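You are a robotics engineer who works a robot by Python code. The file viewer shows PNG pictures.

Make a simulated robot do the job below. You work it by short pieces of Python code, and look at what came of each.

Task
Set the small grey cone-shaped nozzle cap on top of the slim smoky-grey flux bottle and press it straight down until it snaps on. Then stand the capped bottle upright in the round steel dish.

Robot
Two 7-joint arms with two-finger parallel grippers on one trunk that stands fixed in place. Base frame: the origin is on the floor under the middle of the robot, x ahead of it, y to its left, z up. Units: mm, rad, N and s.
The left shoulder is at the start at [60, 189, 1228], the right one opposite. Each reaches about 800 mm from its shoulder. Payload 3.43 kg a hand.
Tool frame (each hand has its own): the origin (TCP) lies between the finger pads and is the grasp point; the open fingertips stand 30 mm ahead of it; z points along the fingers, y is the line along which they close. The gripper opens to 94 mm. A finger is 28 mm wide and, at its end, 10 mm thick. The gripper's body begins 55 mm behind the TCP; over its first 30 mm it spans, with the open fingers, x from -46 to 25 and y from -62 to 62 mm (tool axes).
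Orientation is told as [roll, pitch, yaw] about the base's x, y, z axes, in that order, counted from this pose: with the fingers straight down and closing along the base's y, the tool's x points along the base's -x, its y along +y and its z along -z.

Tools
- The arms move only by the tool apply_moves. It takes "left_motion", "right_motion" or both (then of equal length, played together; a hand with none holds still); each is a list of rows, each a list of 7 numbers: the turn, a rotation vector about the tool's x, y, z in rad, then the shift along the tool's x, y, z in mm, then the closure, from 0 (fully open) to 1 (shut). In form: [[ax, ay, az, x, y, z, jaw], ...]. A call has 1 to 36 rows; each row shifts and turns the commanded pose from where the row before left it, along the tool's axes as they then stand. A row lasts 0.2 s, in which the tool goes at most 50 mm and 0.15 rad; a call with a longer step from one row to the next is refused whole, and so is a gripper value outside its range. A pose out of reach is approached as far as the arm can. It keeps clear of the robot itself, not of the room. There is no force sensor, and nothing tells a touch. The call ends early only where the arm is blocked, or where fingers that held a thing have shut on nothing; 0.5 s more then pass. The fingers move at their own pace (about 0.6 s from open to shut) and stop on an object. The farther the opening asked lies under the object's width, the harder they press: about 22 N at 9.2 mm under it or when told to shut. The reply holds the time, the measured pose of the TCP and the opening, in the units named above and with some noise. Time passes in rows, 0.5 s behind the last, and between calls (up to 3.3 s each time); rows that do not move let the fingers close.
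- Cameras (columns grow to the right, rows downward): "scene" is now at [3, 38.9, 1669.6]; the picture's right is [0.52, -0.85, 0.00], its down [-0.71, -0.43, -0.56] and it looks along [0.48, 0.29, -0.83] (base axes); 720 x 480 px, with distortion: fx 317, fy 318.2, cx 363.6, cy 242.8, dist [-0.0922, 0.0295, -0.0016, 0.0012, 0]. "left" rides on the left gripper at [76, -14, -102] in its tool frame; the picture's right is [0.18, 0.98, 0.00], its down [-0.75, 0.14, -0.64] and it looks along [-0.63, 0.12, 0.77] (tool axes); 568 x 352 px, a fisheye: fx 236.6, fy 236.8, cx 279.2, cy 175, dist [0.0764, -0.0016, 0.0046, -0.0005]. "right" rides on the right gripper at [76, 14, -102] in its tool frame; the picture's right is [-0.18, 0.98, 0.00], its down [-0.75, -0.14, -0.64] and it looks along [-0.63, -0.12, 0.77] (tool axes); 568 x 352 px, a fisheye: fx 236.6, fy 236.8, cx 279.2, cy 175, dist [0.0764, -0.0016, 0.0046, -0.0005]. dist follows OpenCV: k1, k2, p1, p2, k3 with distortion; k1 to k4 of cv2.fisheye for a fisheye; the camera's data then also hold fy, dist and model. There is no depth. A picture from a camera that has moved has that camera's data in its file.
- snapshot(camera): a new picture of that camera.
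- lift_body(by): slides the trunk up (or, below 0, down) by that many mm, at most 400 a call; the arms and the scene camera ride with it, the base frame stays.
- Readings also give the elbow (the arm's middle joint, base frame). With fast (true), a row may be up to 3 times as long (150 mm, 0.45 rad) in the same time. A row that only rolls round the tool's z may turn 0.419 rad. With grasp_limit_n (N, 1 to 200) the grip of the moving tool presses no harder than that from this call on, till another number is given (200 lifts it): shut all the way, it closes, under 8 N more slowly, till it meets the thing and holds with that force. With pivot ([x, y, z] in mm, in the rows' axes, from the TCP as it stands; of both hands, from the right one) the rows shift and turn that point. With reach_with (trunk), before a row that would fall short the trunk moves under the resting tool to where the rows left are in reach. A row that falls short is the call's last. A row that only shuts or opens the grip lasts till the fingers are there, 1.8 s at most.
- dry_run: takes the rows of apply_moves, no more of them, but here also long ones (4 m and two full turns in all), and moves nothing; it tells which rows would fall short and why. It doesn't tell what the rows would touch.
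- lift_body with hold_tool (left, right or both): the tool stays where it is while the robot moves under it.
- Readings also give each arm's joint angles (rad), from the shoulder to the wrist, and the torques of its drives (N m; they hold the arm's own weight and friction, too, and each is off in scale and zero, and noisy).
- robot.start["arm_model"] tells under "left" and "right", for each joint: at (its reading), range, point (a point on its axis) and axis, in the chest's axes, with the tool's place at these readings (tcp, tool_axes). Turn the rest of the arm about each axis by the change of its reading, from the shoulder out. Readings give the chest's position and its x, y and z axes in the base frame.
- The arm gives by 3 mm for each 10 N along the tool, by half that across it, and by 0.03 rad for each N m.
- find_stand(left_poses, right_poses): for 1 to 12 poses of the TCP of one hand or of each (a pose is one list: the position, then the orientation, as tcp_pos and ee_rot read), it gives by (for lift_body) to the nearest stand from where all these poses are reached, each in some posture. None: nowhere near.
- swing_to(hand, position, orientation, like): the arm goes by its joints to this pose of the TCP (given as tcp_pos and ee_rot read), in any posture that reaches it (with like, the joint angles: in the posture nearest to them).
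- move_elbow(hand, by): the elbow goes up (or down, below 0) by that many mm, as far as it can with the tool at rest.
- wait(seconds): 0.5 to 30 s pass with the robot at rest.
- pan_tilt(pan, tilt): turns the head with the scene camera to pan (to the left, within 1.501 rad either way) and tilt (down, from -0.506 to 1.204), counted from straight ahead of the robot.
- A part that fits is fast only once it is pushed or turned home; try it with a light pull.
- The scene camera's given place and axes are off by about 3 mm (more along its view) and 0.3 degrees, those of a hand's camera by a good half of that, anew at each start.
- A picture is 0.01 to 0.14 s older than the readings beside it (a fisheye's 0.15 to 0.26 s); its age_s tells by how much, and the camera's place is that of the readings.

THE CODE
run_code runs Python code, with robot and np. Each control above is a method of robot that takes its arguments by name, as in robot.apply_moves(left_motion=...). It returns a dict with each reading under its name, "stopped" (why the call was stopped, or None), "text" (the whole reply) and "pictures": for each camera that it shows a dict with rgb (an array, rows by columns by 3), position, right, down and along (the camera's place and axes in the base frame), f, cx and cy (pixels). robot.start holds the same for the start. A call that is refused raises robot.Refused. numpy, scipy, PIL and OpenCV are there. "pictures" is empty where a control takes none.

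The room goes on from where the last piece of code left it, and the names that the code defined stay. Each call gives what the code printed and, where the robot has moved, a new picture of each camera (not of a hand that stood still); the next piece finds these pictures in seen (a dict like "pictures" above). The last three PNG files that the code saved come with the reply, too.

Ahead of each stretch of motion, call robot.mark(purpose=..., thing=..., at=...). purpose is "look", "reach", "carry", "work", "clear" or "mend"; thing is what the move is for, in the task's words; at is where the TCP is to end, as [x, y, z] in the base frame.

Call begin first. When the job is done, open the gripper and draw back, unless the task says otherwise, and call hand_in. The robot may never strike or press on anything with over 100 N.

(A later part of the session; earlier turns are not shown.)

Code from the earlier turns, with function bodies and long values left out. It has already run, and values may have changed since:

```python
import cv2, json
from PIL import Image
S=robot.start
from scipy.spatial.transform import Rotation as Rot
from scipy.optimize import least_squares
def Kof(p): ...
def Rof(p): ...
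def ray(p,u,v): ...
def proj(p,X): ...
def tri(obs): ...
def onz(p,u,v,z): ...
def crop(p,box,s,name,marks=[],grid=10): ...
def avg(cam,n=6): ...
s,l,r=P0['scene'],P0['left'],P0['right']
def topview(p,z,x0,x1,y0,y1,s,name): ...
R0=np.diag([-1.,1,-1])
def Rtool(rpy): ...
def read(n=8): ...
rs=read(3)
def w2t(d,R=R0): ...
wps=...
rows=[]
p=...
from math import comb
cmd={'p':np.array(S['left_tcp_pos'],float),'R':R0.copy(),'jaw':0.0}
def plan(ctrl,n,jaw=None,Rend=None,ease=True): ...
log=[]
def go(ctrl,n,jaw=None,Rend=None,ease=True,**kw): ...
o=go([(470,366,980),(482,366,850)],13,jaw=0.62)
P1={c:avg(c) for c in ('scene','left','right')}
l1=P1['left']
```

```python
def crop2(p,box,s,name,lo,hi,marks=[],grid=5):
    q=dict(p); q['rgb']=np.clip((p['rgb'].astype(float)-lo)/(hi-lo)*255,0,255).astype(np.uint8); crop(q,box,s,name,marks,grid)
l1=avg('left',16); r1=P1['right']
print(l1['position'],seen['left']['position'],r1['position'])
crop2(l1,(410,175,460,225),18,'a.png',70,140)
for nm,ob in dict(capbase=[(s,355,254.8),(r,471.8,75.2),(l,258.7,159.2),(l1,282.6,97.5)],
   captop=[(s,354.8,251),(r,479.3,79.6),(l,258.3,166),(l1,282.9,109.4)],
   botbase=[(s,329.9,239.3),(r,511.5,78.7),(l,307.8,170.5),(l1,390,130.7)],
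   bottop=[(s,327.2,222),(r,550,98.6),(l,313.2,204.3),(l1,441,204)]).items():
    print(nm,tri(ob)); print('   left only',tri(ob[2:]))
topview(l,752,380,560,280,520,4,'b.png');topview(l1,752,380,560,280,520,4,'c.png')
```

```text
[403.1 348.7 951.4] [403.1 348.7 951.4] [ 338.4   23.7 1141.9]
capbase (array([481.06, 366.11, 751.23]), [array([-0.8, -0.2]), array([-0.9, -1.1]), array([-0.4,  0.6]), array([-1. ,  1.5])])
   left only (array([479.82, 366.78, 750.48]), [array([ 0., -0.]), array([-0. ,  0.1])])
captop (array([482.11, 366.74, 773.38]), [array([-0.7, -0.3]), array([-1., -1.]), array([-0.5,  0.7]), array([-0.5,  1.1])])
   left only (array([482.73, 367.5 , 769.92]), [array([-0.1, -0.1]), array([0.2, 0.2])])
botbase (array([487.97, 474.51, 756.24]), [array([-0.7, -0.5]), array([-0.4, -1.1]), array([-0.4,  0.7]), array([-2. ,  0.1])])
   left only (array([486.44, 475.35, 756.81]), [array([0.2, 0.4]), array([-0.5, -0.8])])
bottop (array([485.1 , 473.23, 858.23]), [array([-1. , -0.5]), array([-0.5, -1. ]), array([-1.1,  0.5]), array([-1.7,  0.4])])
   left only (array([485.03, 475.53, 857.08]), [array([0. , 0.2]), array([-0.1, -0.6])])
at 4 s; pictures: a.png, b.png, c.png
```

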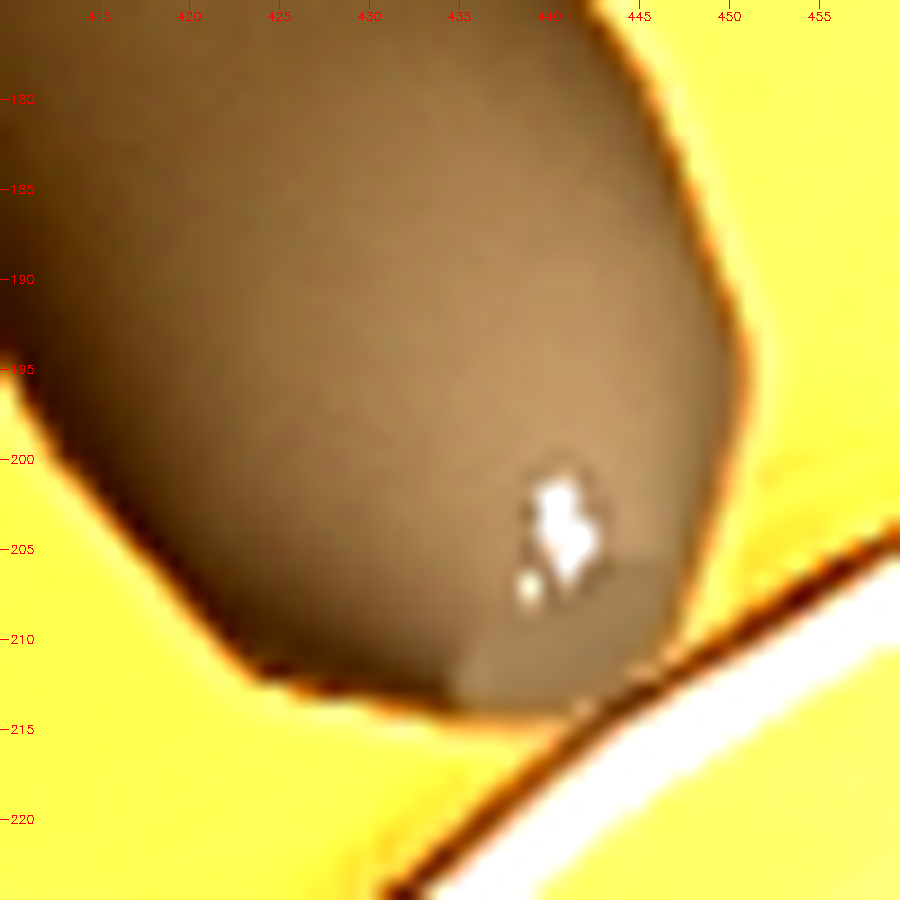

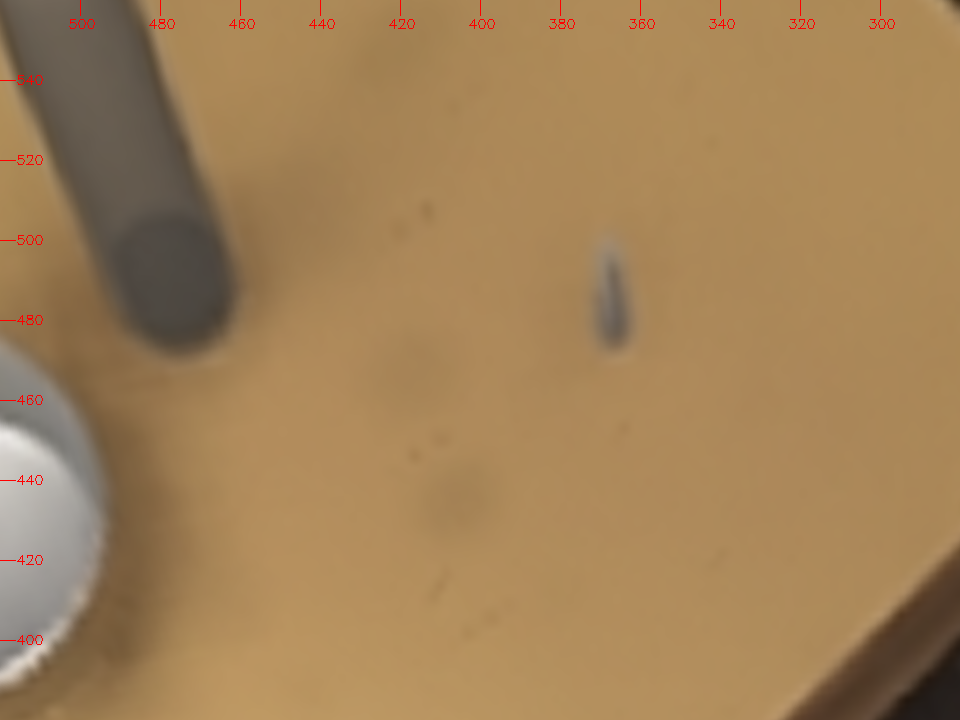

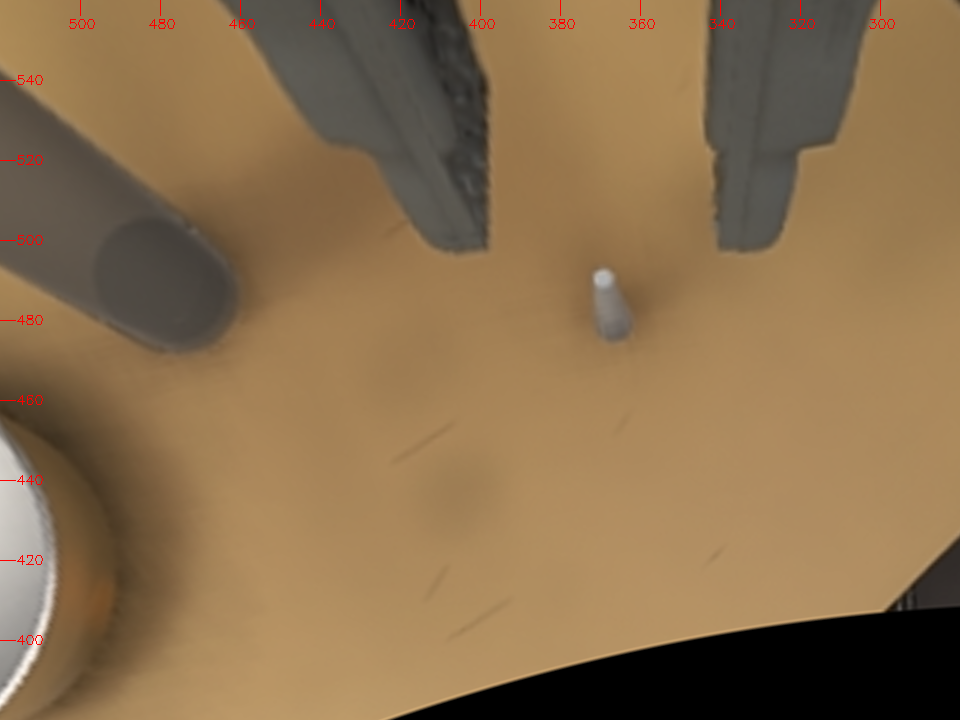

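```python
def rel(d,n,**kw): return go([cmd['p']+np.array(d,float)],n,**kw)
def to(t,n,**kw): return rel(np.array(t,float)-np.array(log[-1]['left_tcp_pos']),n,**kw)
o=to((480.3,366.2,810),5,jaw=0.72)
l2=avg('left',12); r2=avg('right',12)
crop(l2,(230,80,330,160),10,'a.png')
crop(r2,(440,40,568,140),8,'b.png')
```

```text
cmd [483.2 370.2 812. ] | stopped None | t 5.2 tcp [482.7, 367.7, 812.1] [0.0, 0.002, 0.002] w 27.5
  q [0.4, 1.239, 0.309, 1.154, 0.0, 0.44, -0.394] tau [0.55, -16.97, -8.68, -2.8, 0.0, -0.07, -0.05] chest [2.9, 1.5, 1228.2]
at 5 s; pictures: scene, left, a.png, b.png
```

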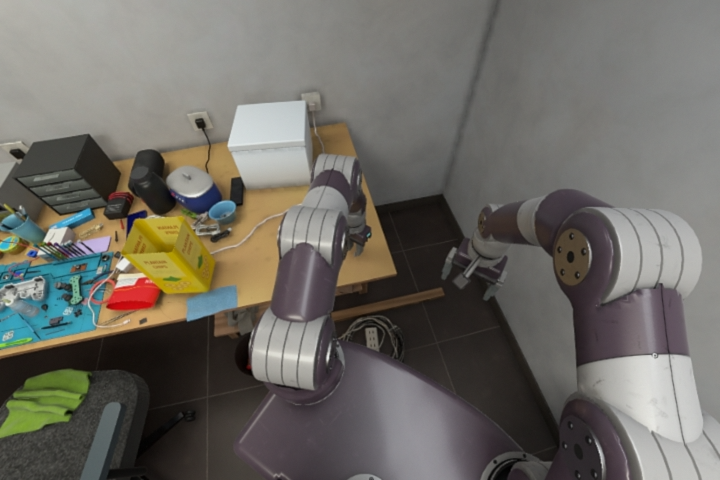

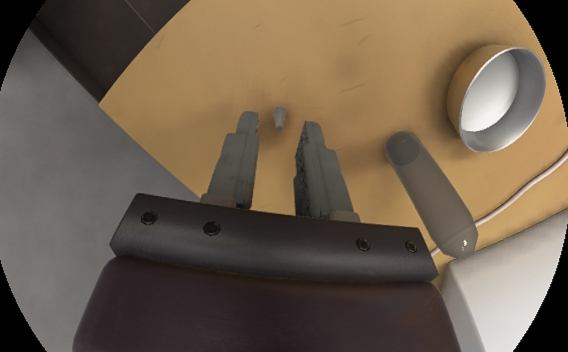

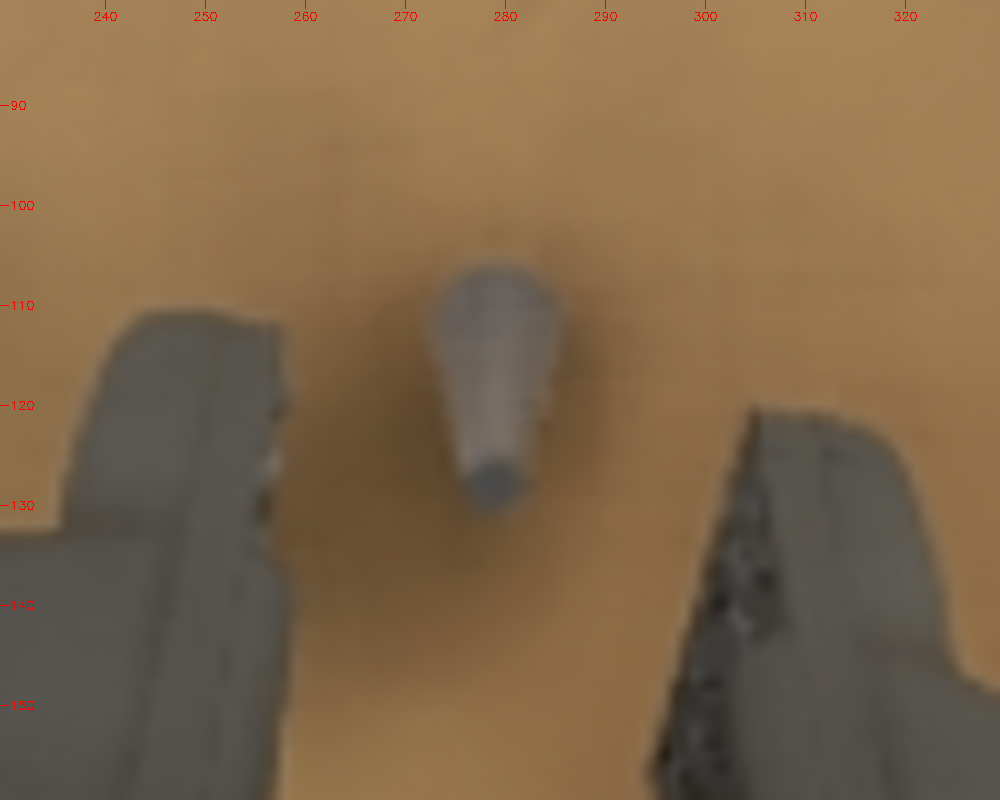

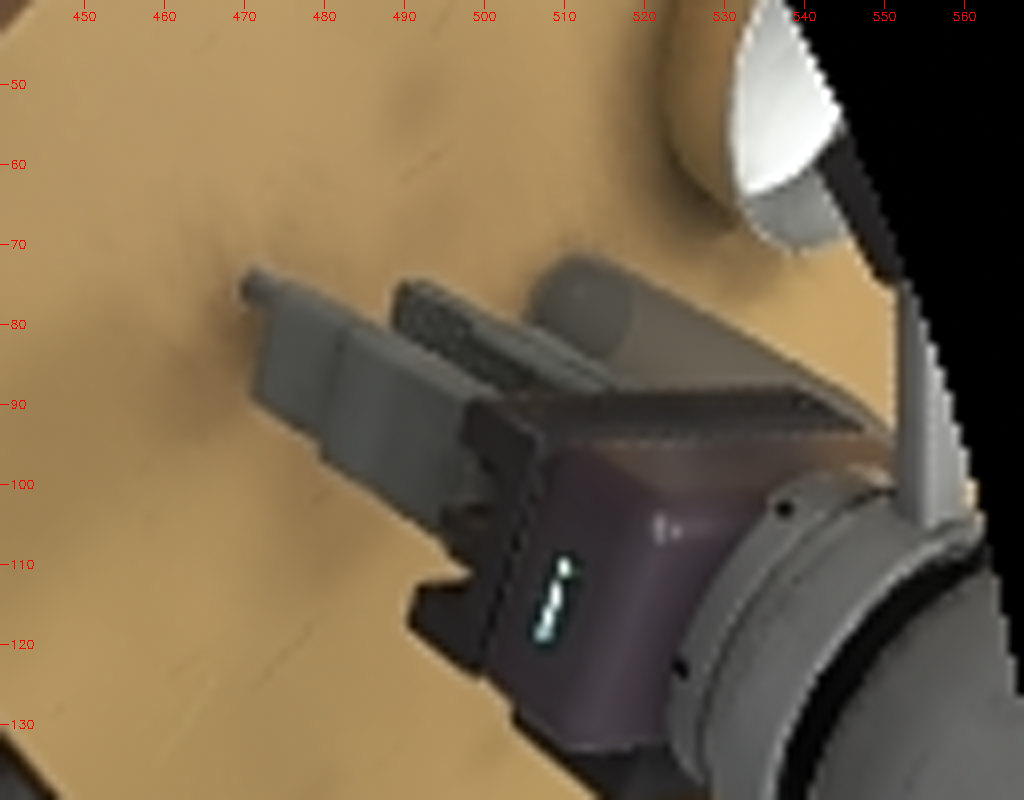

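```python
for nm,ob in dict(capbase=[(s,355,254.8),(r,471.8,75.2),(l,258.7,159.2),(l1,282.6,97.5),(l2,279.1,111.7)],
   captop=[(s,354.8,251),(r,479.3,79.6),(l,258.3,166.4),(l1,282.9,109.4),(l2,278.8,127.9)]).items():
    print(nm,tri(ob)); print('   left only',tri(ob[2:]))
crop2(l2,(432,215,487,270),16,'a.png',60,150)
def tv(p,z,x0,x1,y0,y1,s):
    xs=np.arange(x1,x0,-1/s); ys=np.arange(y1,y0,-1/s)
    X,Y=np.meshgrid(xs,ys,indexing='ij')
    uv=proj(p,np.stack([X.ravel(),Y.ravel(),np.full(X.size,z)],1)).reshape(X.shape+(2,)).astype(np.float32)
    g=cv2.remap(p['rgb'].astype(np.float32).mean(2),uv[...,0],uv[...,1],cv2.INTER_CUBIC)
    g=np.log(np.maximum(g,5)); return g-cv2.GaussianBlur(g,(0,0),4*s)
ims=[np.clip(128+tv(p,751,390,600,280,460,2.5)*2500,0,255).astype(np.uint8) for p in (l,l1,l2,r)]
Image.fromarray(np.vstack([np.hstack(ims[:2]),np.hstack(ims[2:])])).save('b.png')
```

```text
capbase (array([481.19, 366.54, 750.75]), [array([-0.9, -0.2]), array([-0.9, -1.1]), array([-0.2,  0.5]), array([-0.6,  1.6]), array([-1.5,  0.2])])
   left only (array([480.46, 367.08, 749.97]), [array([0.1, 0.1]), array([0.1, 0.6]), array([-0.6, -0.9])])
captop (array([482.3 , 366.97, 773.47]), [array([-0.8, -0.3]), array([-0.9, -0.9]), array([-0.4,  0.4]), array([-0.3,  1.4]), array([-1. , -0.2])])
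   left only (array([482.23, 367.53, 772.22]), [array([-0.1,  0. ]), array([0.4, 0.8]), array([-0.1, -1.1])])
at 5 s; pictures: a.png, b.png
```

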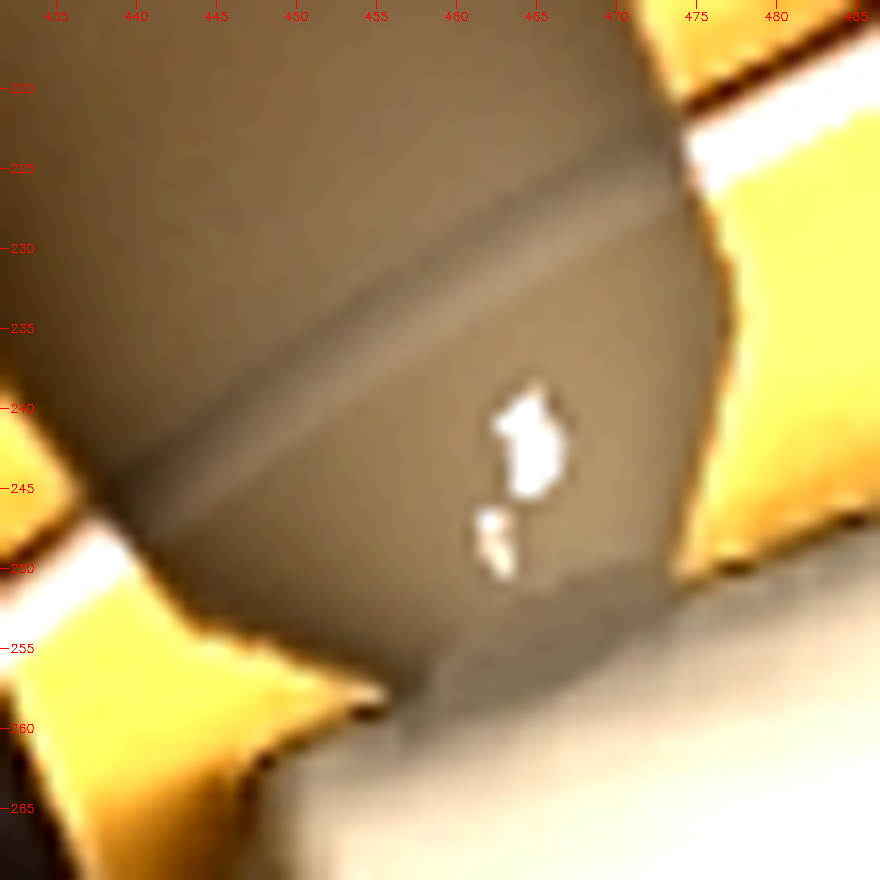

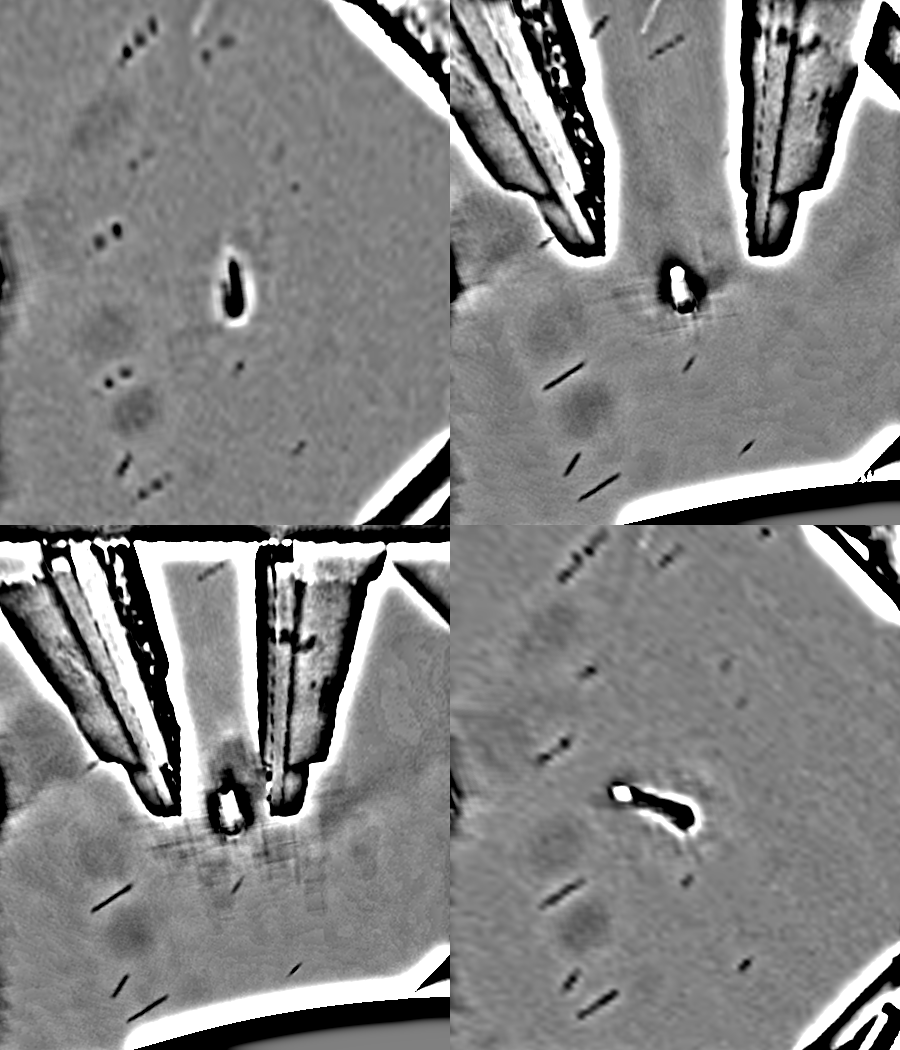

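```python
o=to((481.0,366.5,785.5),4)
l3=avg('left',12); r3=avg('right',12)
crop(l3,(240,95,320,165),12,'a.png',marks=list(proj(l3,[(481,367,750.5),(481,367,773)])))
crop(r3,(440,50,510,110),12,'b.png')
```

```text
cmd [481.5 369.  785.4] | stopped None | t 6.2 tcp [480.5, 369.0, 785.7] [-0.002, 0.002, 0.002] w 27.5
  q [0.401, 1.326, 0.298, 1.086, 0.0, 0.431, -0.396] tau [0.13, -17.19, -8.57, -2.73, -0.04, -0.05, 0.0] chest [2.9, 1.6, 1228.1]
at 6 s; pictures: scene, left, a.png, b.png
```

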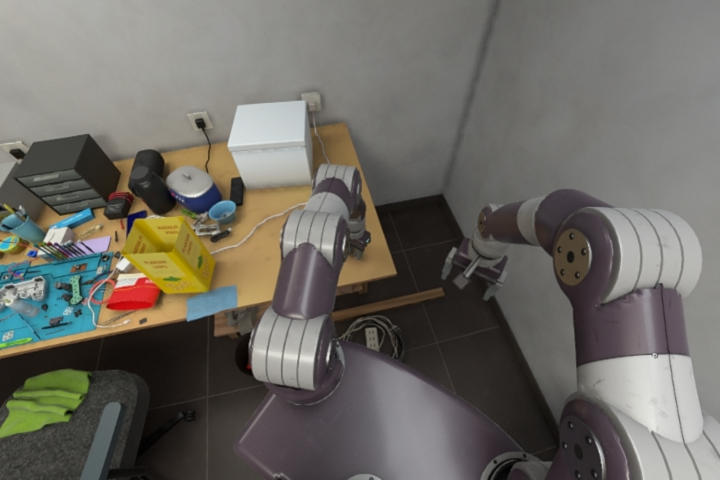

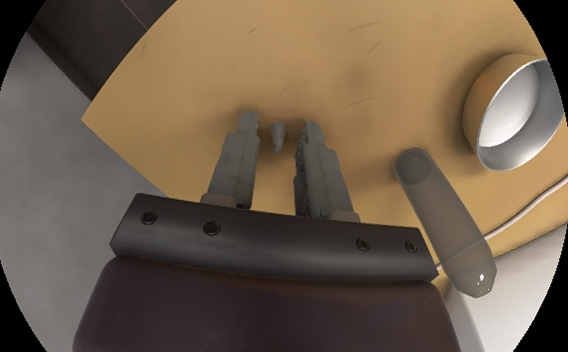

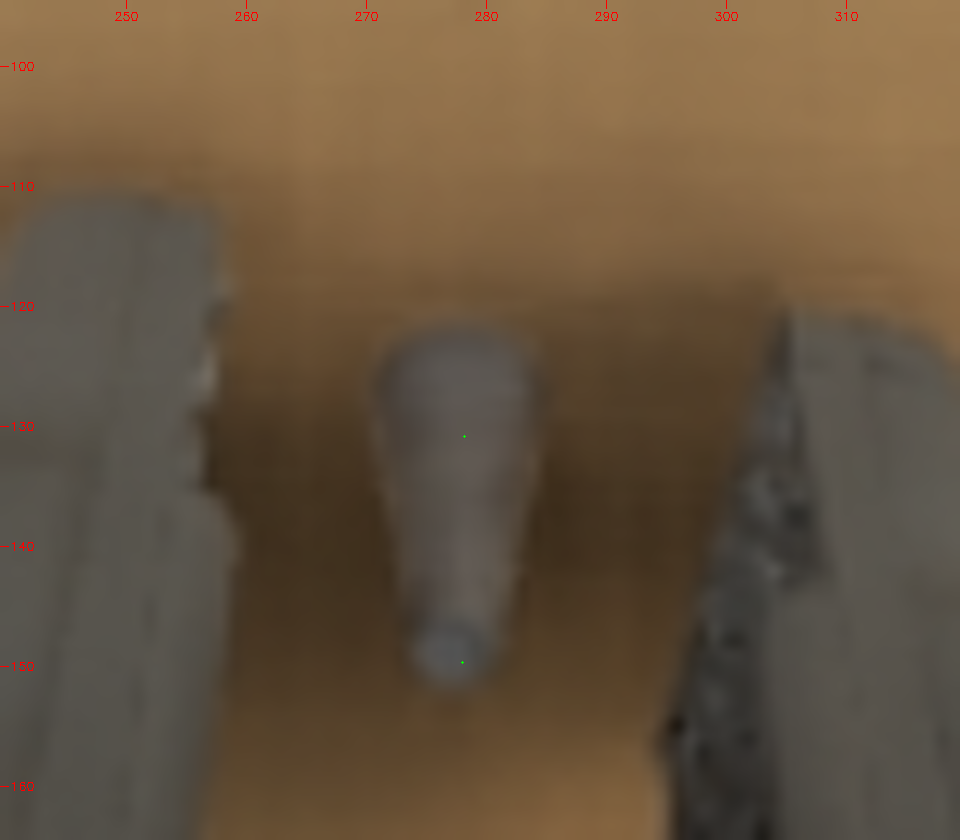

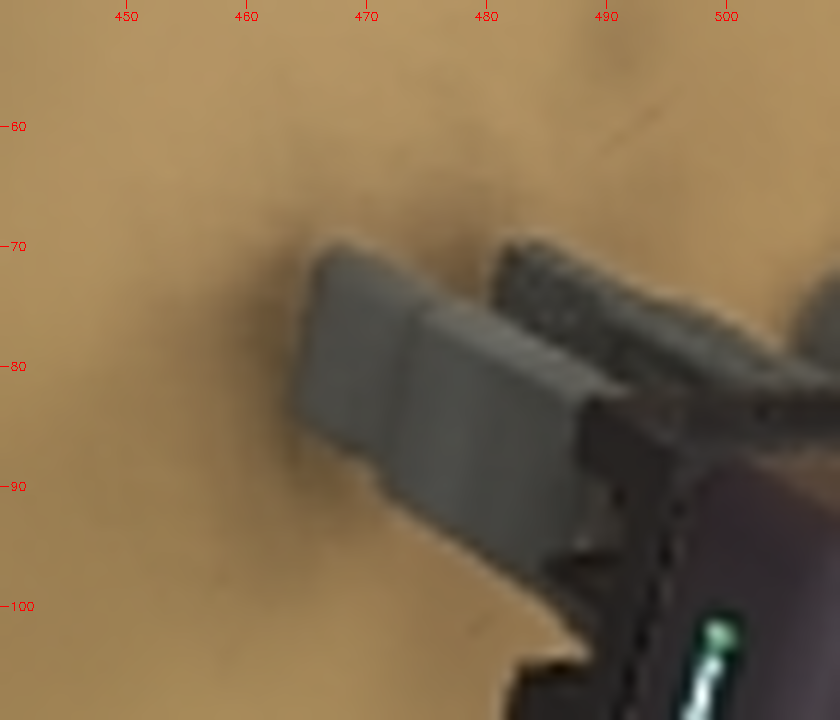

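```python
from scipy.ndimage import map_coordinates, gaussian_filter
def rays(p,uv):
    uv=np.atleast_2d(uv)
    x=(uv[:,0]-p['cx'])/p['f']; y=(uv[:,1]-p['cy'])/p['fy']; td=np.hypot(x,y); k=p['dist']; t=td.copy()
    for i in range(8):
        t-= (t*(1+k[0]*t**2+k[1]*t**4+k[2]*t**6+k[3]*t**8)-td)/(1+3*k[0]*t**2+5*k[1]*t**4+7*k[2]*t**6+9*k[3]*t**8)
    return np.stack([np.sin(t)*x/td,np.sin(t)*y/td,np.cos(t)],1)@Rof(p).T
def sdist(p,uv,c,prof):
    d=rays(p,uv);o=np.array(p['position'])
    dz=np.minimum(d[:,2],-1e-3)
    a=d[:,:2]/dz[:,None]; b=o[:2]-np.array(c)-a*o[2]   # xy(z)=b+a z
    best=np.full(len(d),1e9)
    for (z0,r0),(z1,r1) in zip(prof[:-1],prof[1:]):
        m=(r1-r0)/max(z1-z0,1e-6)
        A=(a*a).sum(1); zc=-(a*b).sum(1)/A; h=np.linalg.norm(b+a*zc[:,None],axis=1)
        ok=A>m*m
        zz=np.where(ok,zc+m*h/np.sqrt(np.maximum(A*(A-m*m),1e-12)),z1 if m>0 else z0)
        zz=np.clip(zz,z0,z1)
        best=np.minimum(best,np.linalg.norm(b+a*zz[:,None],axis=1)-(r0+m*(zz-z0)))
    return best
def sd_px(p,uv,c,prof):
    f=sdist(p,uv,c,prof); e=.3
    g=np.stack([sdist(p,uv+[e,0],c,prof)-sdist(p,uv-[e,0],c,prof),sdist(p,uv+[0,e],c,prof)-sdist(p,uv-[0,e],c,prof)],1)/(2*e)
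    n=np.linalg.norm(g,axis=1); return f/n,g/n[:,None]
def outline(p,c,prof,step=2):
    U,V=np.meshgrid(np.arange(568.),np.arange(352.))
    m=(sdist(p,np.stack([U.ravel(),V.ravel()],1),c,prof)<0).reshape(U.shape).astype(np.uint8)
    cs=cv2.findContours(m,cv2.RETR_EXTERNAL,cv2.CHAIN_APPROX_NONE)[0]
    uv=max(cs,key=len)[::step,0].astype(float)
    for i in range(2):
        f,n=sd_px(p,uv,c,prof); uv=uv-n*f[:,None]
    return uv,n
def edges(p,c,prof,w=3,step=2,thr=4,sign=1,ch=(.5,.5,0)):
    uv,n=outline(p,c,prof,step)
    g=gaussian_filter(p['rgb'].astype(float)@np.array(ch),.6)
    ts=np.arange(-w,w+.01,.1); out=[]
    for q,m in zip(uv,n):
        if np.hypot(q[0]-279.2,q[1]-175)>284 or not(4<q[0]<563 and 4<q[1]<347): continue
        pts=q+ts[:,None]*m; v=map_coordinates(g,[pts[:,1],pts[:,0]],order=3,prefilter=False)
        d=np.gradient(v,ts); d=d*sign if sign else np.abs(d); i=d.argmax()
        if 2<i<len(ts)-3 and d[i]>thr: out.append(pts[i])
    return np.array(out)
zt=750.5
bprof=lambda zt,b:[(zt,b[0]-1.5),(zt+3,b[0]),(zt+b[1],b[0]),(zt+b[3],b[2]),(zt+b[5],b[4])]
b0=[15,88,12,105,5,111.5]
views=dict(l=l,l1=l1,l2=l2,l3=l3,r=r)
Eb={k:edges(p,(487,475.5),bprof(zt,b0),w=4) for k,p in views.items()}
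def f(x): return np.concatenate([sd_px(views[k],Eb[k],x[:2],bprof(x[2],x[3:]))[0] for k in ('l','l1','l2','l3')])
x=least_squares(f,[487,475.5,zt]+b0,loss='soft_l1',f_scale=.3); print(x.x,np.median(abs(x.fun)))
xb=x.x
Eb={k:edges(p,xb[:2],bprof(xb[2],xb[3:]),w=3) for k,p in views.items()}
crop(l3,(380,135,510,305),6,'a.png',marks=Eb['l3'])
# dish rim
rim=np.array([onz(l1,u,v,780) for u,v in [(485,39),(515.5,72),(495,118.5),(464,133.3),(435.5,101),(450,58.5)]])
def circ(P):
    A=np.c_[2*P[:,:2],np.ones(len(P))];q=np.linalg.lstsq(A,(P[:,:2]**2).sum(1),rcond=None)[0];return q[:2],np.sqrt(q[2]+q[0]**2+q[1]**2)
print(circ(rim))
c,R=circ(rim)
crop(l2,(435,30,560,160),7,'b.png',marks=outline(l2,c,[(779.9,R),(780,R)],4)[0])
```

```text
[488.51 476.69 746.5   15.09  86.72  11.88 105.89   4.08 115.56] 0.49032679984649313
(array([416.21, 528.69]), np.float64(45.234772650965326))
at 6 s; pictures: a.png, b.png
```

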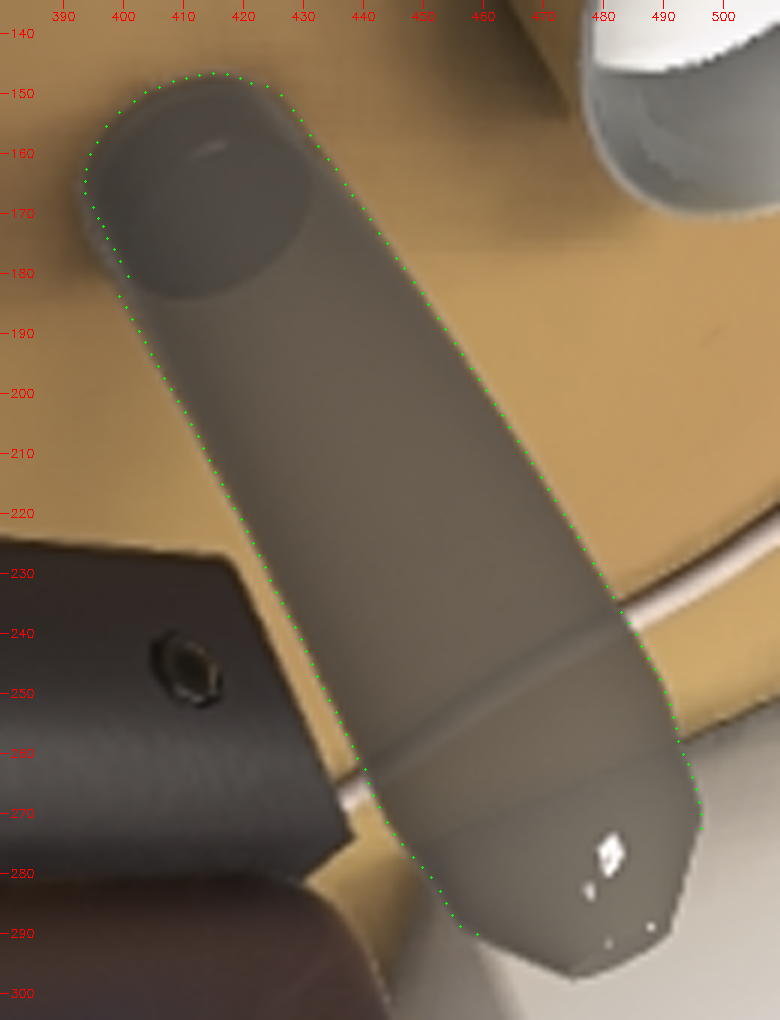

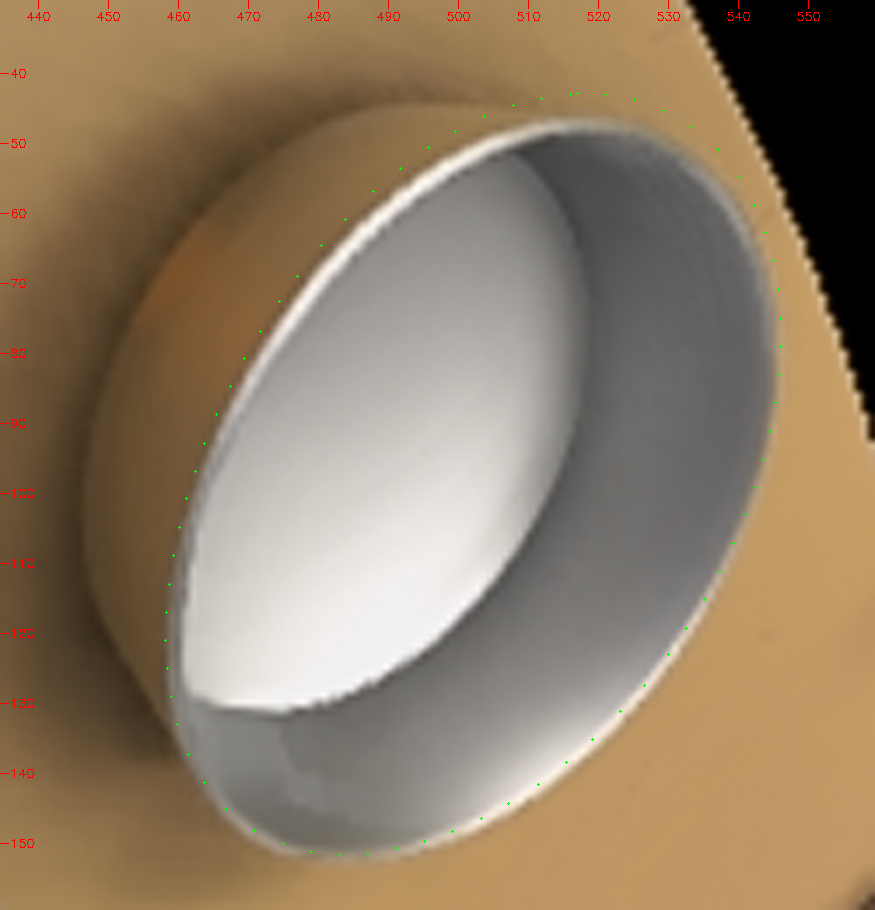

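```python
feats=dict(A=(449.6,414.8,12),B=(414.4,411.2,7),C=(405.2,400,11),D=(454.4,364.8,6),E=(421.2,341.2,6))
def centroid(p,x,y,rad,z=751,s=3):
    for it in range(3):
        g=tv(p,z,x-30,x+30,y-30,y+30,s); n0,n1=g.shape
        X,Y=np.meshgrid(x+30-np.arange(n0)/s,y+30-np.arange(n1)/s,indexing='ij')
        m=np.hypot(X-x,Y-y)<rad
        w=np.maximum(-g-0.3*(-g[m]).max(),0)*m
        x,y=(w*X).sum()/w.sum(),(w*Y).sum()/w.sum()
    return x,y
PO={}
for k,p in views.items():
    for nm,(x,y,rad) in feats.items():
        cx,cy=centroid(p,x,y,rad); PO[(k,nm)]=(proj(p,(cx,cy,751)),0.8 if k in('l',) else .4); print(k,nm,round(cx,1),round(cy,1),end=' | ')
    print()
for k,uv in dict(s=(355,254.8),r=(471.8,75.2),l=(258.7,159.2),l1=(282.6,97.6),l2=(279.1,111.9),l3=(277.5,128.3)).items(): PO[(k,'cb')]=(np.array(uv),.5)
for k,uv in dict(s=(354.8,251),r=(479.3,79.6),l=(258.3,166.4),l1=(282.9,109.4),l2=(278.8,127.9),l3=(277.0,149.0)).items(): PO[(k,'ct')]=(np.array(uv),.5 if k in 'sl' else .25)
for k,uv in dict(l1=(441,210.1),l2=(465.2,254.9),l3=(482.8,293.3)).items(): PO[(k,'bt')]=(np.array(uv),.4)
for k,uv in dict(s=(329.9,239.3),r=(511.5,78.7),l=(307.8,170.5),l1=(390,130.7),l3=(412.7,166.5)).items(): PO[(k,'bb')]=(np.array(uv),.6)
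views['s']=s
Ed={'l1':np.array([(485,39),(515.5,72),(495,118.5),(464,133.3),(435.5,101),(450,58.5),(505,47),(510,97.5),(445,126),(470,42.7)]),
    'l2':np.array([(517,46.3),(545.5,82),(483,152.3),(458,124),(480,66.5),(520,134),(535,53.5),(500,50),(467,146),(540,106)])}
def moved(p,dm,dv):
    q=dict(p); R=Rot.from_rotvec(dm[3:]+dv[3:]).as_matrix()
    q['position']=np.array(p['position'])+dm[:3]+dv[:3]+np.cross(dv[3:],[-76,-14,102])
    for a in('right','down','along'): q[a]=R@np.array(p[a])
    return q
def BA(views,PO,Eb,Ed,init=None):
    names=[];x0=[]
    def add(n,v): names.append((n,len(x0),len(v)));x0.extend(init[n] if init and n in init else v)
    add('zt',[750.5]);add('cap',[481,367,22.5]);add('bot',[487,475.5]);add('b',b0);add('bbz',[4.]);add('dish',[416,528,45,33])
    for nm,v in feats.items(): add(nm,v[:2])
    for c in 'lrs': add('m'+c,[0.]*6)
    for k in views: add('v'+k,[0.]*6)
    sc=np.array([1,1,1,1e-3,1e-3,1e-3])
    def un(x): return {n:x[i:i+m] for n,i,m in names}
    def cams(P): return {k:moved(p,P['m'+k[0]]*sc,P['v'+k]*sc) for k,p in views.items()}
    def res(x):
        P=un(x);C=cams(P);zt=P['zt'][0];out=[]
        pt={nm:[*P[nm],zt] for nm in feats}
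        pt.update(cb=[*P['cap'][:2],zt],ct=[*P['cap'][:2],zt+P['cap'][2]],bt=[*P['bot'],zt+P['b'][5]],bb=[*P['bot'],zt+P['bbz'][0]])
        for (k,nm),(uv,sg) in PO.items(): out.append((proj(C[k],pt[nm])-uv)/sg)
        for k,e in Eb.items(): out.append(sd_px(C[k],e,P['bot'],bprof(zt,P['b']))[0]/.8)
        d=P['dish']
        for k,e in Ed.items(): out.append(sd_px(C[k],e,d[:2],[(zt+d[3]-.1,d[2]),(zt+d[3],d[2])])[0]/.5)
        for c in 'lr': out.append(P['m'+c]/[1.2,1.2,1.2,2,2,2])
        out.append(P['ms']/[3,3,3,4,4,4])
        for k in views: out.append(P['v'+k]/[.3,.3,.3,1.5,1.5,1.5])
        return np.concatenate(out)
    x=least_squares(res,np.array(x0,float),loss='soft_l1',f_scale=1.5,max_nfev=30)
    sd=un(np.sqrt(np.diag(np.linalg.pinv(x.jac.T@x.jac))));P=un(x.x)
    for n in P: print(n,P[n],'+-',sd[n])
    print('rms',np.sqrt(np.mean(x.fun**2)))
    return P,cams(P)
P,C=BA(views,PO,Eb,Ed)
```

```text
l A 448.3 414.1 | l B 413.6 410.6 | l C 404.6 399.7 | l D 453.6 364.2 | l E 421.0 340.4 | 
l1 A 449.7 414.3 | l1 B 414.5 411.2 | l1 C 404.9 401.0 | l1 D 454.4 364.6 | l1 E 421.4 341.2 | 
l2 A 450.8 415.4 | l2 B 415.8 412.0 | l2 C 406.7 400.9 | l2 D 455.3 365.6 | l2 E 422.4 342.3 | 
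l3 A 449.0 413.0 | l3 B 414.9 409.4 | l3 C 405.9 398.8 | l3 D 453.8 364.1 | l3 E 421.5 341.3 | 
r A 452.4 415.7 | r B 417.4 412.0 | r C 409.2 399.7 | r D 457.6 365.4 | r E 424.2 342.1 | 
zt [749.77] +- [1.46]
cap [482.7  367.12  25.23] +- [1.12 1.2  0.43]
bot [488.88 475.77] +- [1.14 1.45]
b [ 14.92  86.73  12.06 103.02   5.4  111.51] +- [0.08 0.9  0.17 0.62 0.29 0.55]
bbz [7.19] +- [0.56]
dish [418.9  532.8   45.78  25.9 ] +- [1.14 3.28 0.76 2.43]
A [452.16 415.3 ] +- [1.09 1.29]
B [416.96 411.74] +- [1.07 1.28]
C [407.74 400.75] +- [1.06 1.25]
D [456.93 365.06] +- [1.09 1.2 ]
E [423.66 341.65] +- [1.06 1.16]
ml [ 0.34  0.56 -0.09 -1.51 -7.42 -0.6 ] +- [1.02 1.13 1.07 1.67 1.82 1.69]
mr [-0.34 -0.72  0.01 -0.55 -0.06  1.24] +- [1.03 1.18 1.07 1.76 1.77 1.87]
ms [-0.02  0.85  0.48  1.94 -0.35  0.55] +- [2.64 2.68 2.89 3.03 2.77 3.63]
vl [-0.15  0.04 -0.13  0.46  3.09  0.07] +- [0.32 0.29 0.31 1.38 1.99 1.36]
vl1 [ 0.27  0.14 -0.21 -1.2  -2.4  -0.11] +- [0.26 0.24 0.28 1.56 1.89 1.19]
vl2 [-0.45 -0.61 -0.14 -2.64 -1.06  0.66] +- [0.26 0.26 0.27 2.04 1.46 1.2 ]
vl3 [ 0.3   0.25  2.53  1.96 -0.78 -1.09] +- [0.26 0.25 0.4  1.84 1.4  1.29]
vr [-0.02 -0.04  0.   -0.2  -0.09  0.75] +- [0.3  0.3  0.3  1.42 1.44 1.5 ]
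vs [-0.    0.01  0.    0.24 -0.04  0.06] +- [0.3  0.3  0.3  1.47 1.46 1.48]
rms 0.8158688296815871
at 6 s; pictures: none, as the robot has not moved
```

```python
def FK(o,h='left'):
    m=S['arm_model'][h]; q=np.array(o[h+'_joint angles'])-m['at']
    p=np.array(m['tcp'],float);R=np.array(m['tool_axes']).T
    for i in range(6,-1,-1):
        Q=Rot.from_rotvec(np.array(m['axis'][i])*q[i]).as_matrix(); p=Q@(p-m['point'][i])+m['point'][i];R=Q@R
    Cx=np.array(o['chest axes']).T
    return Cx@p+o['chest position'],Rot.from_matrix(Cx@R@R0.T).as_euler('xyz')*1000
for o,k in zip([S]+log,['l','l1','l2','l3']):
    print('R',o['right_tcp_pos'],o['right_ee_rot'],FK(o,'right'))
for o,k in zip([S]+log,['l','l1','l2','l3']):
    Rt=Rtool(o['left_ee_rot'])
    print('L',o['left_tcp_pos'],o['left_ee_rot'],FK(o),'cam in tool',Rt.T@(views[k]['position']-o['left_tcp_pos']),Rt.T@views[k]['along']*1000)
```

```text
R [413.1, 11.9, 1037.6] [0.0, 0.003, 0.001] (array([ 412.59,    9.8 , 1038.24]), array([-0.2 ,  0.36,  0.45]))
R [413.1, 11.4, 1037.9] [0.0, 0.003, 0.003] (array([ 413.48,    9.39, 1039.56]), array([-0.87, -0.31,  1.64]))
R [413.2, 11.4, 1037.9] [0.0, 0.003, 0.003] (array([ 412.98,    9.08, 1038.83]), array([-1.75,  1.53,  1.64]))
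R [413.2, 11.5, 1037.8] [0.0, 0.003, 0.003] (array([ 412.96,    9.16, 1038.69]), array([-1.85,  1.63,  1.64]))
L [259.4, 369.4, 1050.8] [-0.003, 0.001, 0.0] (array([ 257.37,  367.96, 1051.18]), array([-0.37,  0.34,  0.44])) cam in tool [  76.2   -14.31 -102.78] [-631.17  120.    766.31]
L [479.1, 362.0, 848.0] [0.002, -0.002, 0.005] (array([479.2 , 361.5 , 851.39]), array([ 3.48, -4.76,  4.31])) cam in tool [  75.86  -12.71 -103.58] [-630.07  117.31  767.7 ]
L [482.7, 367.7, 812.1] [0.0, 0.002, 0.002] (array([481.14, 366.49, 813.89]), array([-0.23,  1.35,  6.04])) cam in tool [  76.13  -14.05 -102.75] [-631.47  118.74  766.24]
L [480.5, 369.0, 785.7] [-0.002, 0.002, 0.002] (array([480.41, 366.76, 787.29]), array([0.05, 0.52, 5.04])) cam in tool [  75.24  -15.85 -102.22] [-630.58  120.98  766.7 ]
at 6 s; pictures: none, as the robot has not moved
```

```python
import inspect
def BA(views,PO,Eb,Ed,init=None,vs=[1,1,1,2,2,2],quiet=False):
    names=[];x0=[]
    def add(n,v): names.append((n,len(x0),len(v)));x0.extend(init[n] if init and n in init else v)
    add('zt',[750.5]);add('cap',[481,367,22.5]);add('bot',[487,475.5]);add('b',b0);add('bbz',[4.]);add('dish',[416,528,45,33])
    for nm,v in feats.items(): add(nm,v[:2])
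    for c in 'lrs': add('m'+c,[0.]*6)
    for k in views: add('v'+k,[0.]*6)
    sc=np.array([1,1,1,1e-3,1e-3,1e-3])
    def un(x): return {n:x[i:i+m] for n,i,m in names}
    def cams(P): return {k:moved(p,P['m'+k[0]]*sc,P['v'+k]*sc) for k,p in views.items()}
    def res(x):
        P=un(x);C=cams(P);zt=P['zt'][0];out=[]
        pt={nm:[*P[nm],zt] for nm in feats}
        pt.update(cb=[*P['cap'][:2],zt],ct=[*P['cap'][:2],zt+P['cap'][2]],bt=[*P['bot'],zt+P['b'][5]],bb=[*P['bot'],zt+P['bbz'][0]])
        for (k,nm),(uv,sg) in PO.items(): out.append((proj(C[k],pt[nm])-uv)/sg)
        for k,e in Eb.items(): out.append(sd_px(C[k],e,P['bot'],bprof(zt,P['b']))[0]/.8)
        d=P['dish']
        for k,e in Ed.items(): out.append(sd_px(C[k],e,d[:2],[(zt+d[3]-.1,d[2]),(zt+d[3],d[2])])[0]/.5)
        for c in 'lr': out.append(P['m'+c]/[1.2,1.2,1.2,2,2,2])
        out.append(P['ms']/[3,3,3,4,4,4])
        for k in views: out.append(P['v'+k]/vs)
        return np.concatenate(out)
    x=least_squares(res,np.array(x0,float),loss='soft_l1',f_scale=1.5,max_nfev=30)
    sd=un(np.sqrt(np.diag(np.linalg.pinv(x.jac.T@x.jac))));P=un(x.x)
    for n in P:
        if n not in feats: print(n,P[n],'+-',sd[n])
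    print('rms',np.sqrt(np.mean(x.fun**2)))
    return P,cams(P)
P,C=BA(views,PO,Eb,Ed,P)
# nominal camera in the tool frame
Rt=Rtool(log[1]['left_ee_rot'])
T=dict(l2);T['position']=np.array([76,-14,-102.5])
for a in('right','down','along'):T[a]=Rt.T@l2[a]
def intool(c,X): return Rof(T)@(Rof(c).T@(np.array(X)-c['position']))+T['position']
zt=P['zt'][0]
print('cap base in tool',intool(C['l3'],[*P['cap'][:2],zt]),'top',intool(C['l3'],[*P['cap'][:2],zt+P['cap'][2]]))
print('finger corners',onz(T,257.7,112,30),onz(T,304.8,120.3,30))
```

```text
zt [750.15] +- [1.73]
cap [482.62 366.95  25.15] +- [1.26 1.27 0.45]
bot [488.79 475.38] +- [1.3  1.58]
b [ 14.88  86.6   12.04 102.76   5.35 111.27] +- [0.09 0.93 0.17 0.69 0.29 0.64]
bbz [7.21] +- [0.56]
dish [418.96 531.8   45.57  26.16] +- [1.26 3.4  0.78 2.45]
ml [ 0.18  0.31 -0.06 -1.25 -7.89 -0.84] +- [1.05 1.13 1.09 1.79 2.06 1.86]
mr [-0.18 -0.44 -0.01 -0.38 -0.17  1.04] +- [1.06 1.16 1.1  1.81 1.81 1.9 ]
ms [ 0.01  0.77  0.44  1.76 -0.37  0.46] +- [2.67 2.69 2.89 3.12 2.89 3.65]
vl [-0.5   0.08 -0.8   0.63  1.63 -0.45] +- [0.94 0.77 1.02 1.86 2.12 1.85]
vl1 [ 0.5   0.33 -0.45 -1.68 -2.39  0.14] +- [0.59 0.56 0.68 2.07 2.12 1.49]
vl2 [-0.34 -0.56 -0.21 -2.52 -1.76  0.47] +- [0.58 0.56 0.69 2.21 1.89 1.45]
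vl3 [ 0.47  0.35  2.59  1.8  -0.84 -1.1 ] +- [0.59 0.56 0.77 2.   1.72 1.53]
vr [-0.12 -0.3  -0.01 -0.26 -0.22  1.14] +- [0.92 0.98 0.94 1.84 1.87 1.94]
vs [ 0.    0.08  0.05  0.39 -0.08  0.09] +- [0.99 0.99 1.   1.94 1.91 1.97]
rms 0.7325273278790634
cap base in tool [ 0.21 -0.91 38.33] top [ 0.06 -0.93 13.18]
finger corners [ 13.46 -15.52  30.  ] [13.27 13.99 30.  ]
at 6 s; pictures: none, as the robot has not moved
```

```python
def strip(ps,boxes,s,name):
    ims=[]
    for p,b in zip(ps,boxes):
        crop(p,b,s,'_t.png',grid=5); ims.append(np.array(Image.open('_t.png')))
    Image.fromarray(np.hstack(ims)).save(name)
strip([l,l],[(180,95,215,140),(338,120,373,165)],16,'a.png')
strip([l1,l1],[(225,100,260,145),(298,112,333,157)],16,'b.png')
```

```text
at 6 s; pictures: a.png, _t.png, b.png
```

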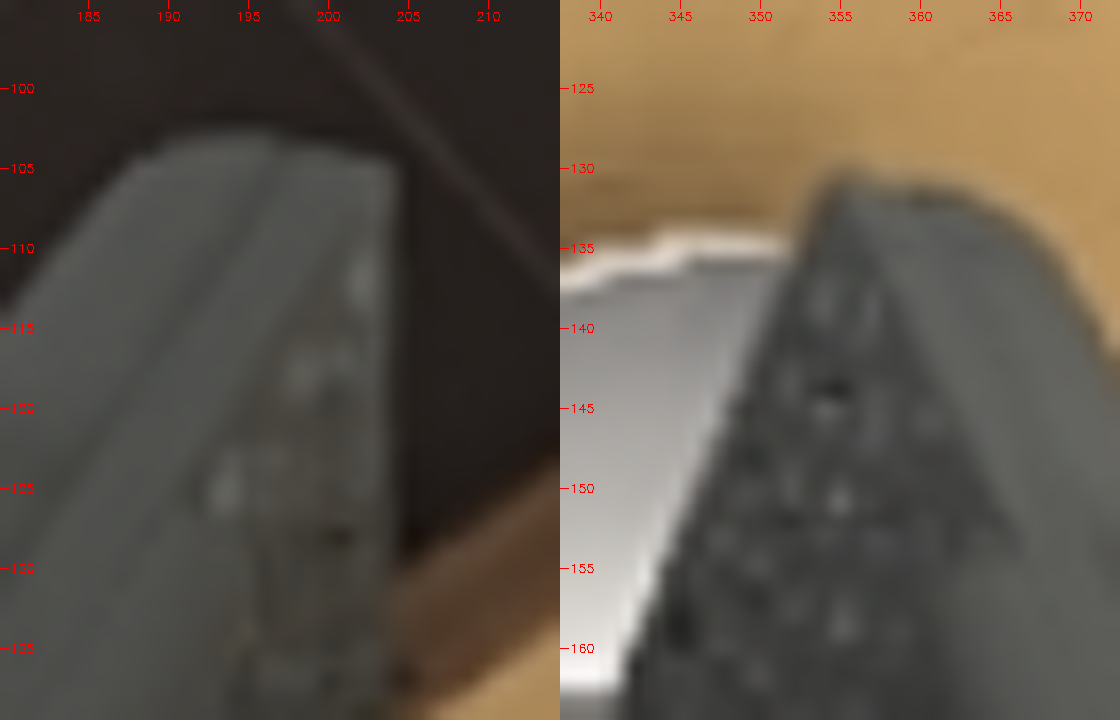

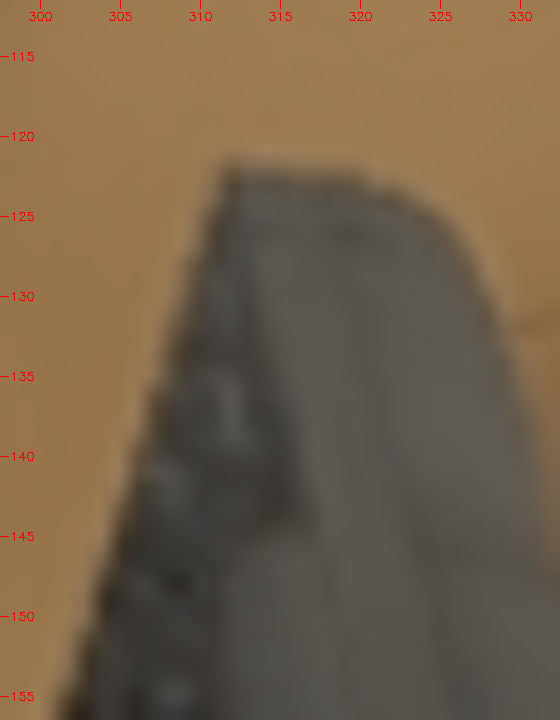

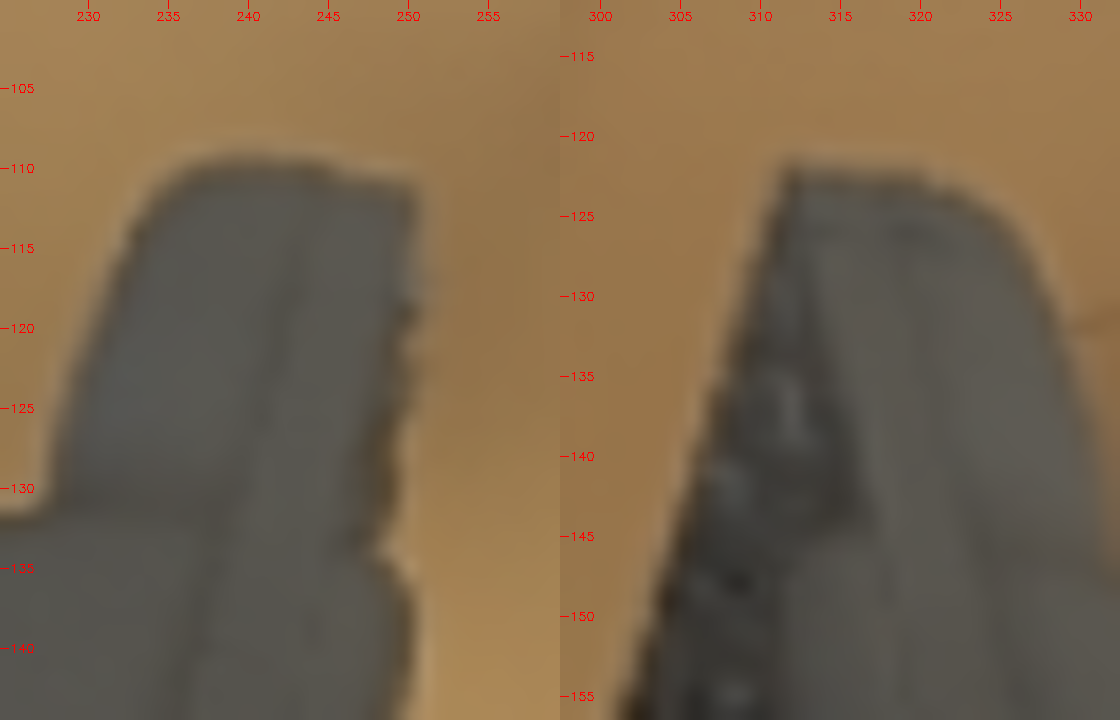

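```python
for a,b,w in [((204.3,104.5),(354.8,130),94.2),((250.6,110.8),(311.4,121.4),36.3),((257.7,112),(304.8,120.3),27.5)]:
    A,B=onz(T,*a,30),onz(T,*b,30);print(A,B,B[1]-A[1],w,(A[1]+B[1])/2)
print(onz(T,341.3,162.5,30),onz(T,293.8,156.5,30))
```

```text
[ 13.39 -48.59  30.  ] [13.38 47.82 30.  ] 96.41188218463613 94.2 -0.38306315558826043
[ 13.52 -19.89  30.  ] [13.35 18.23 30.  ] 38.11923645886219 36.3 -0.8303716713722427
[ 13.46 -15.52  30.  ] [13.27 13.99 30.  ] 29.502267518959897 27.5 -0.7652153245977482
[-13.62  47.88  30.  ] [-15.04  13.34  30.  ]
at 6 s; pictures: none, as the robot has not moved
```

```python
def raw(steps,**kw):
    rows=[[0,0,0]+[float(v) for v in cmd['R'].T@np.array(d,float)]+[j] for d,j in steps]
    o=robot.apply_moves(left_motion=rows,**kw)
    cmd['p']=cmd['p']+np.sum([d for d,j in steps],0);cmd['jaw']=steps[-1][1];log.append(o)
    print('cmd',cmd['p'],'| stopped',o['stopped'],'| t',o['clock'],'tcp',o['left_tcp_pos'],o['left_ee_rot'],'w',o['left_grip_width'])
    print('  q',o['left_joint angles'],'tau',o['left_joint torques'],'FK',FK(o))
    return o
o=raw([((0,0,-2.5),.80),((0,0,0),1.0)])
l4=avg('left',12)
crop2(l4,(250,100,310,165),14,'a.png',10,150)
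```

```text
cmd [481.5 369.  782.9] | stopped None | t 6.9 tcp [479.8, 367.6, 784.9] [-0.002, 0.002, 0.002] w 7.5
  q [0.401, 1.33, 0.3, 1.082, 0.0, 0.431, -0.398] tau [0.05, -15.68, -7.73, -2.21, -0.06, 0.1, -0.01] FK (array([479.39, 366.22, 785.68]), array([-0.63,  2.17,  3.04]))
at 7 s; pictures: scene, left, a.png
```

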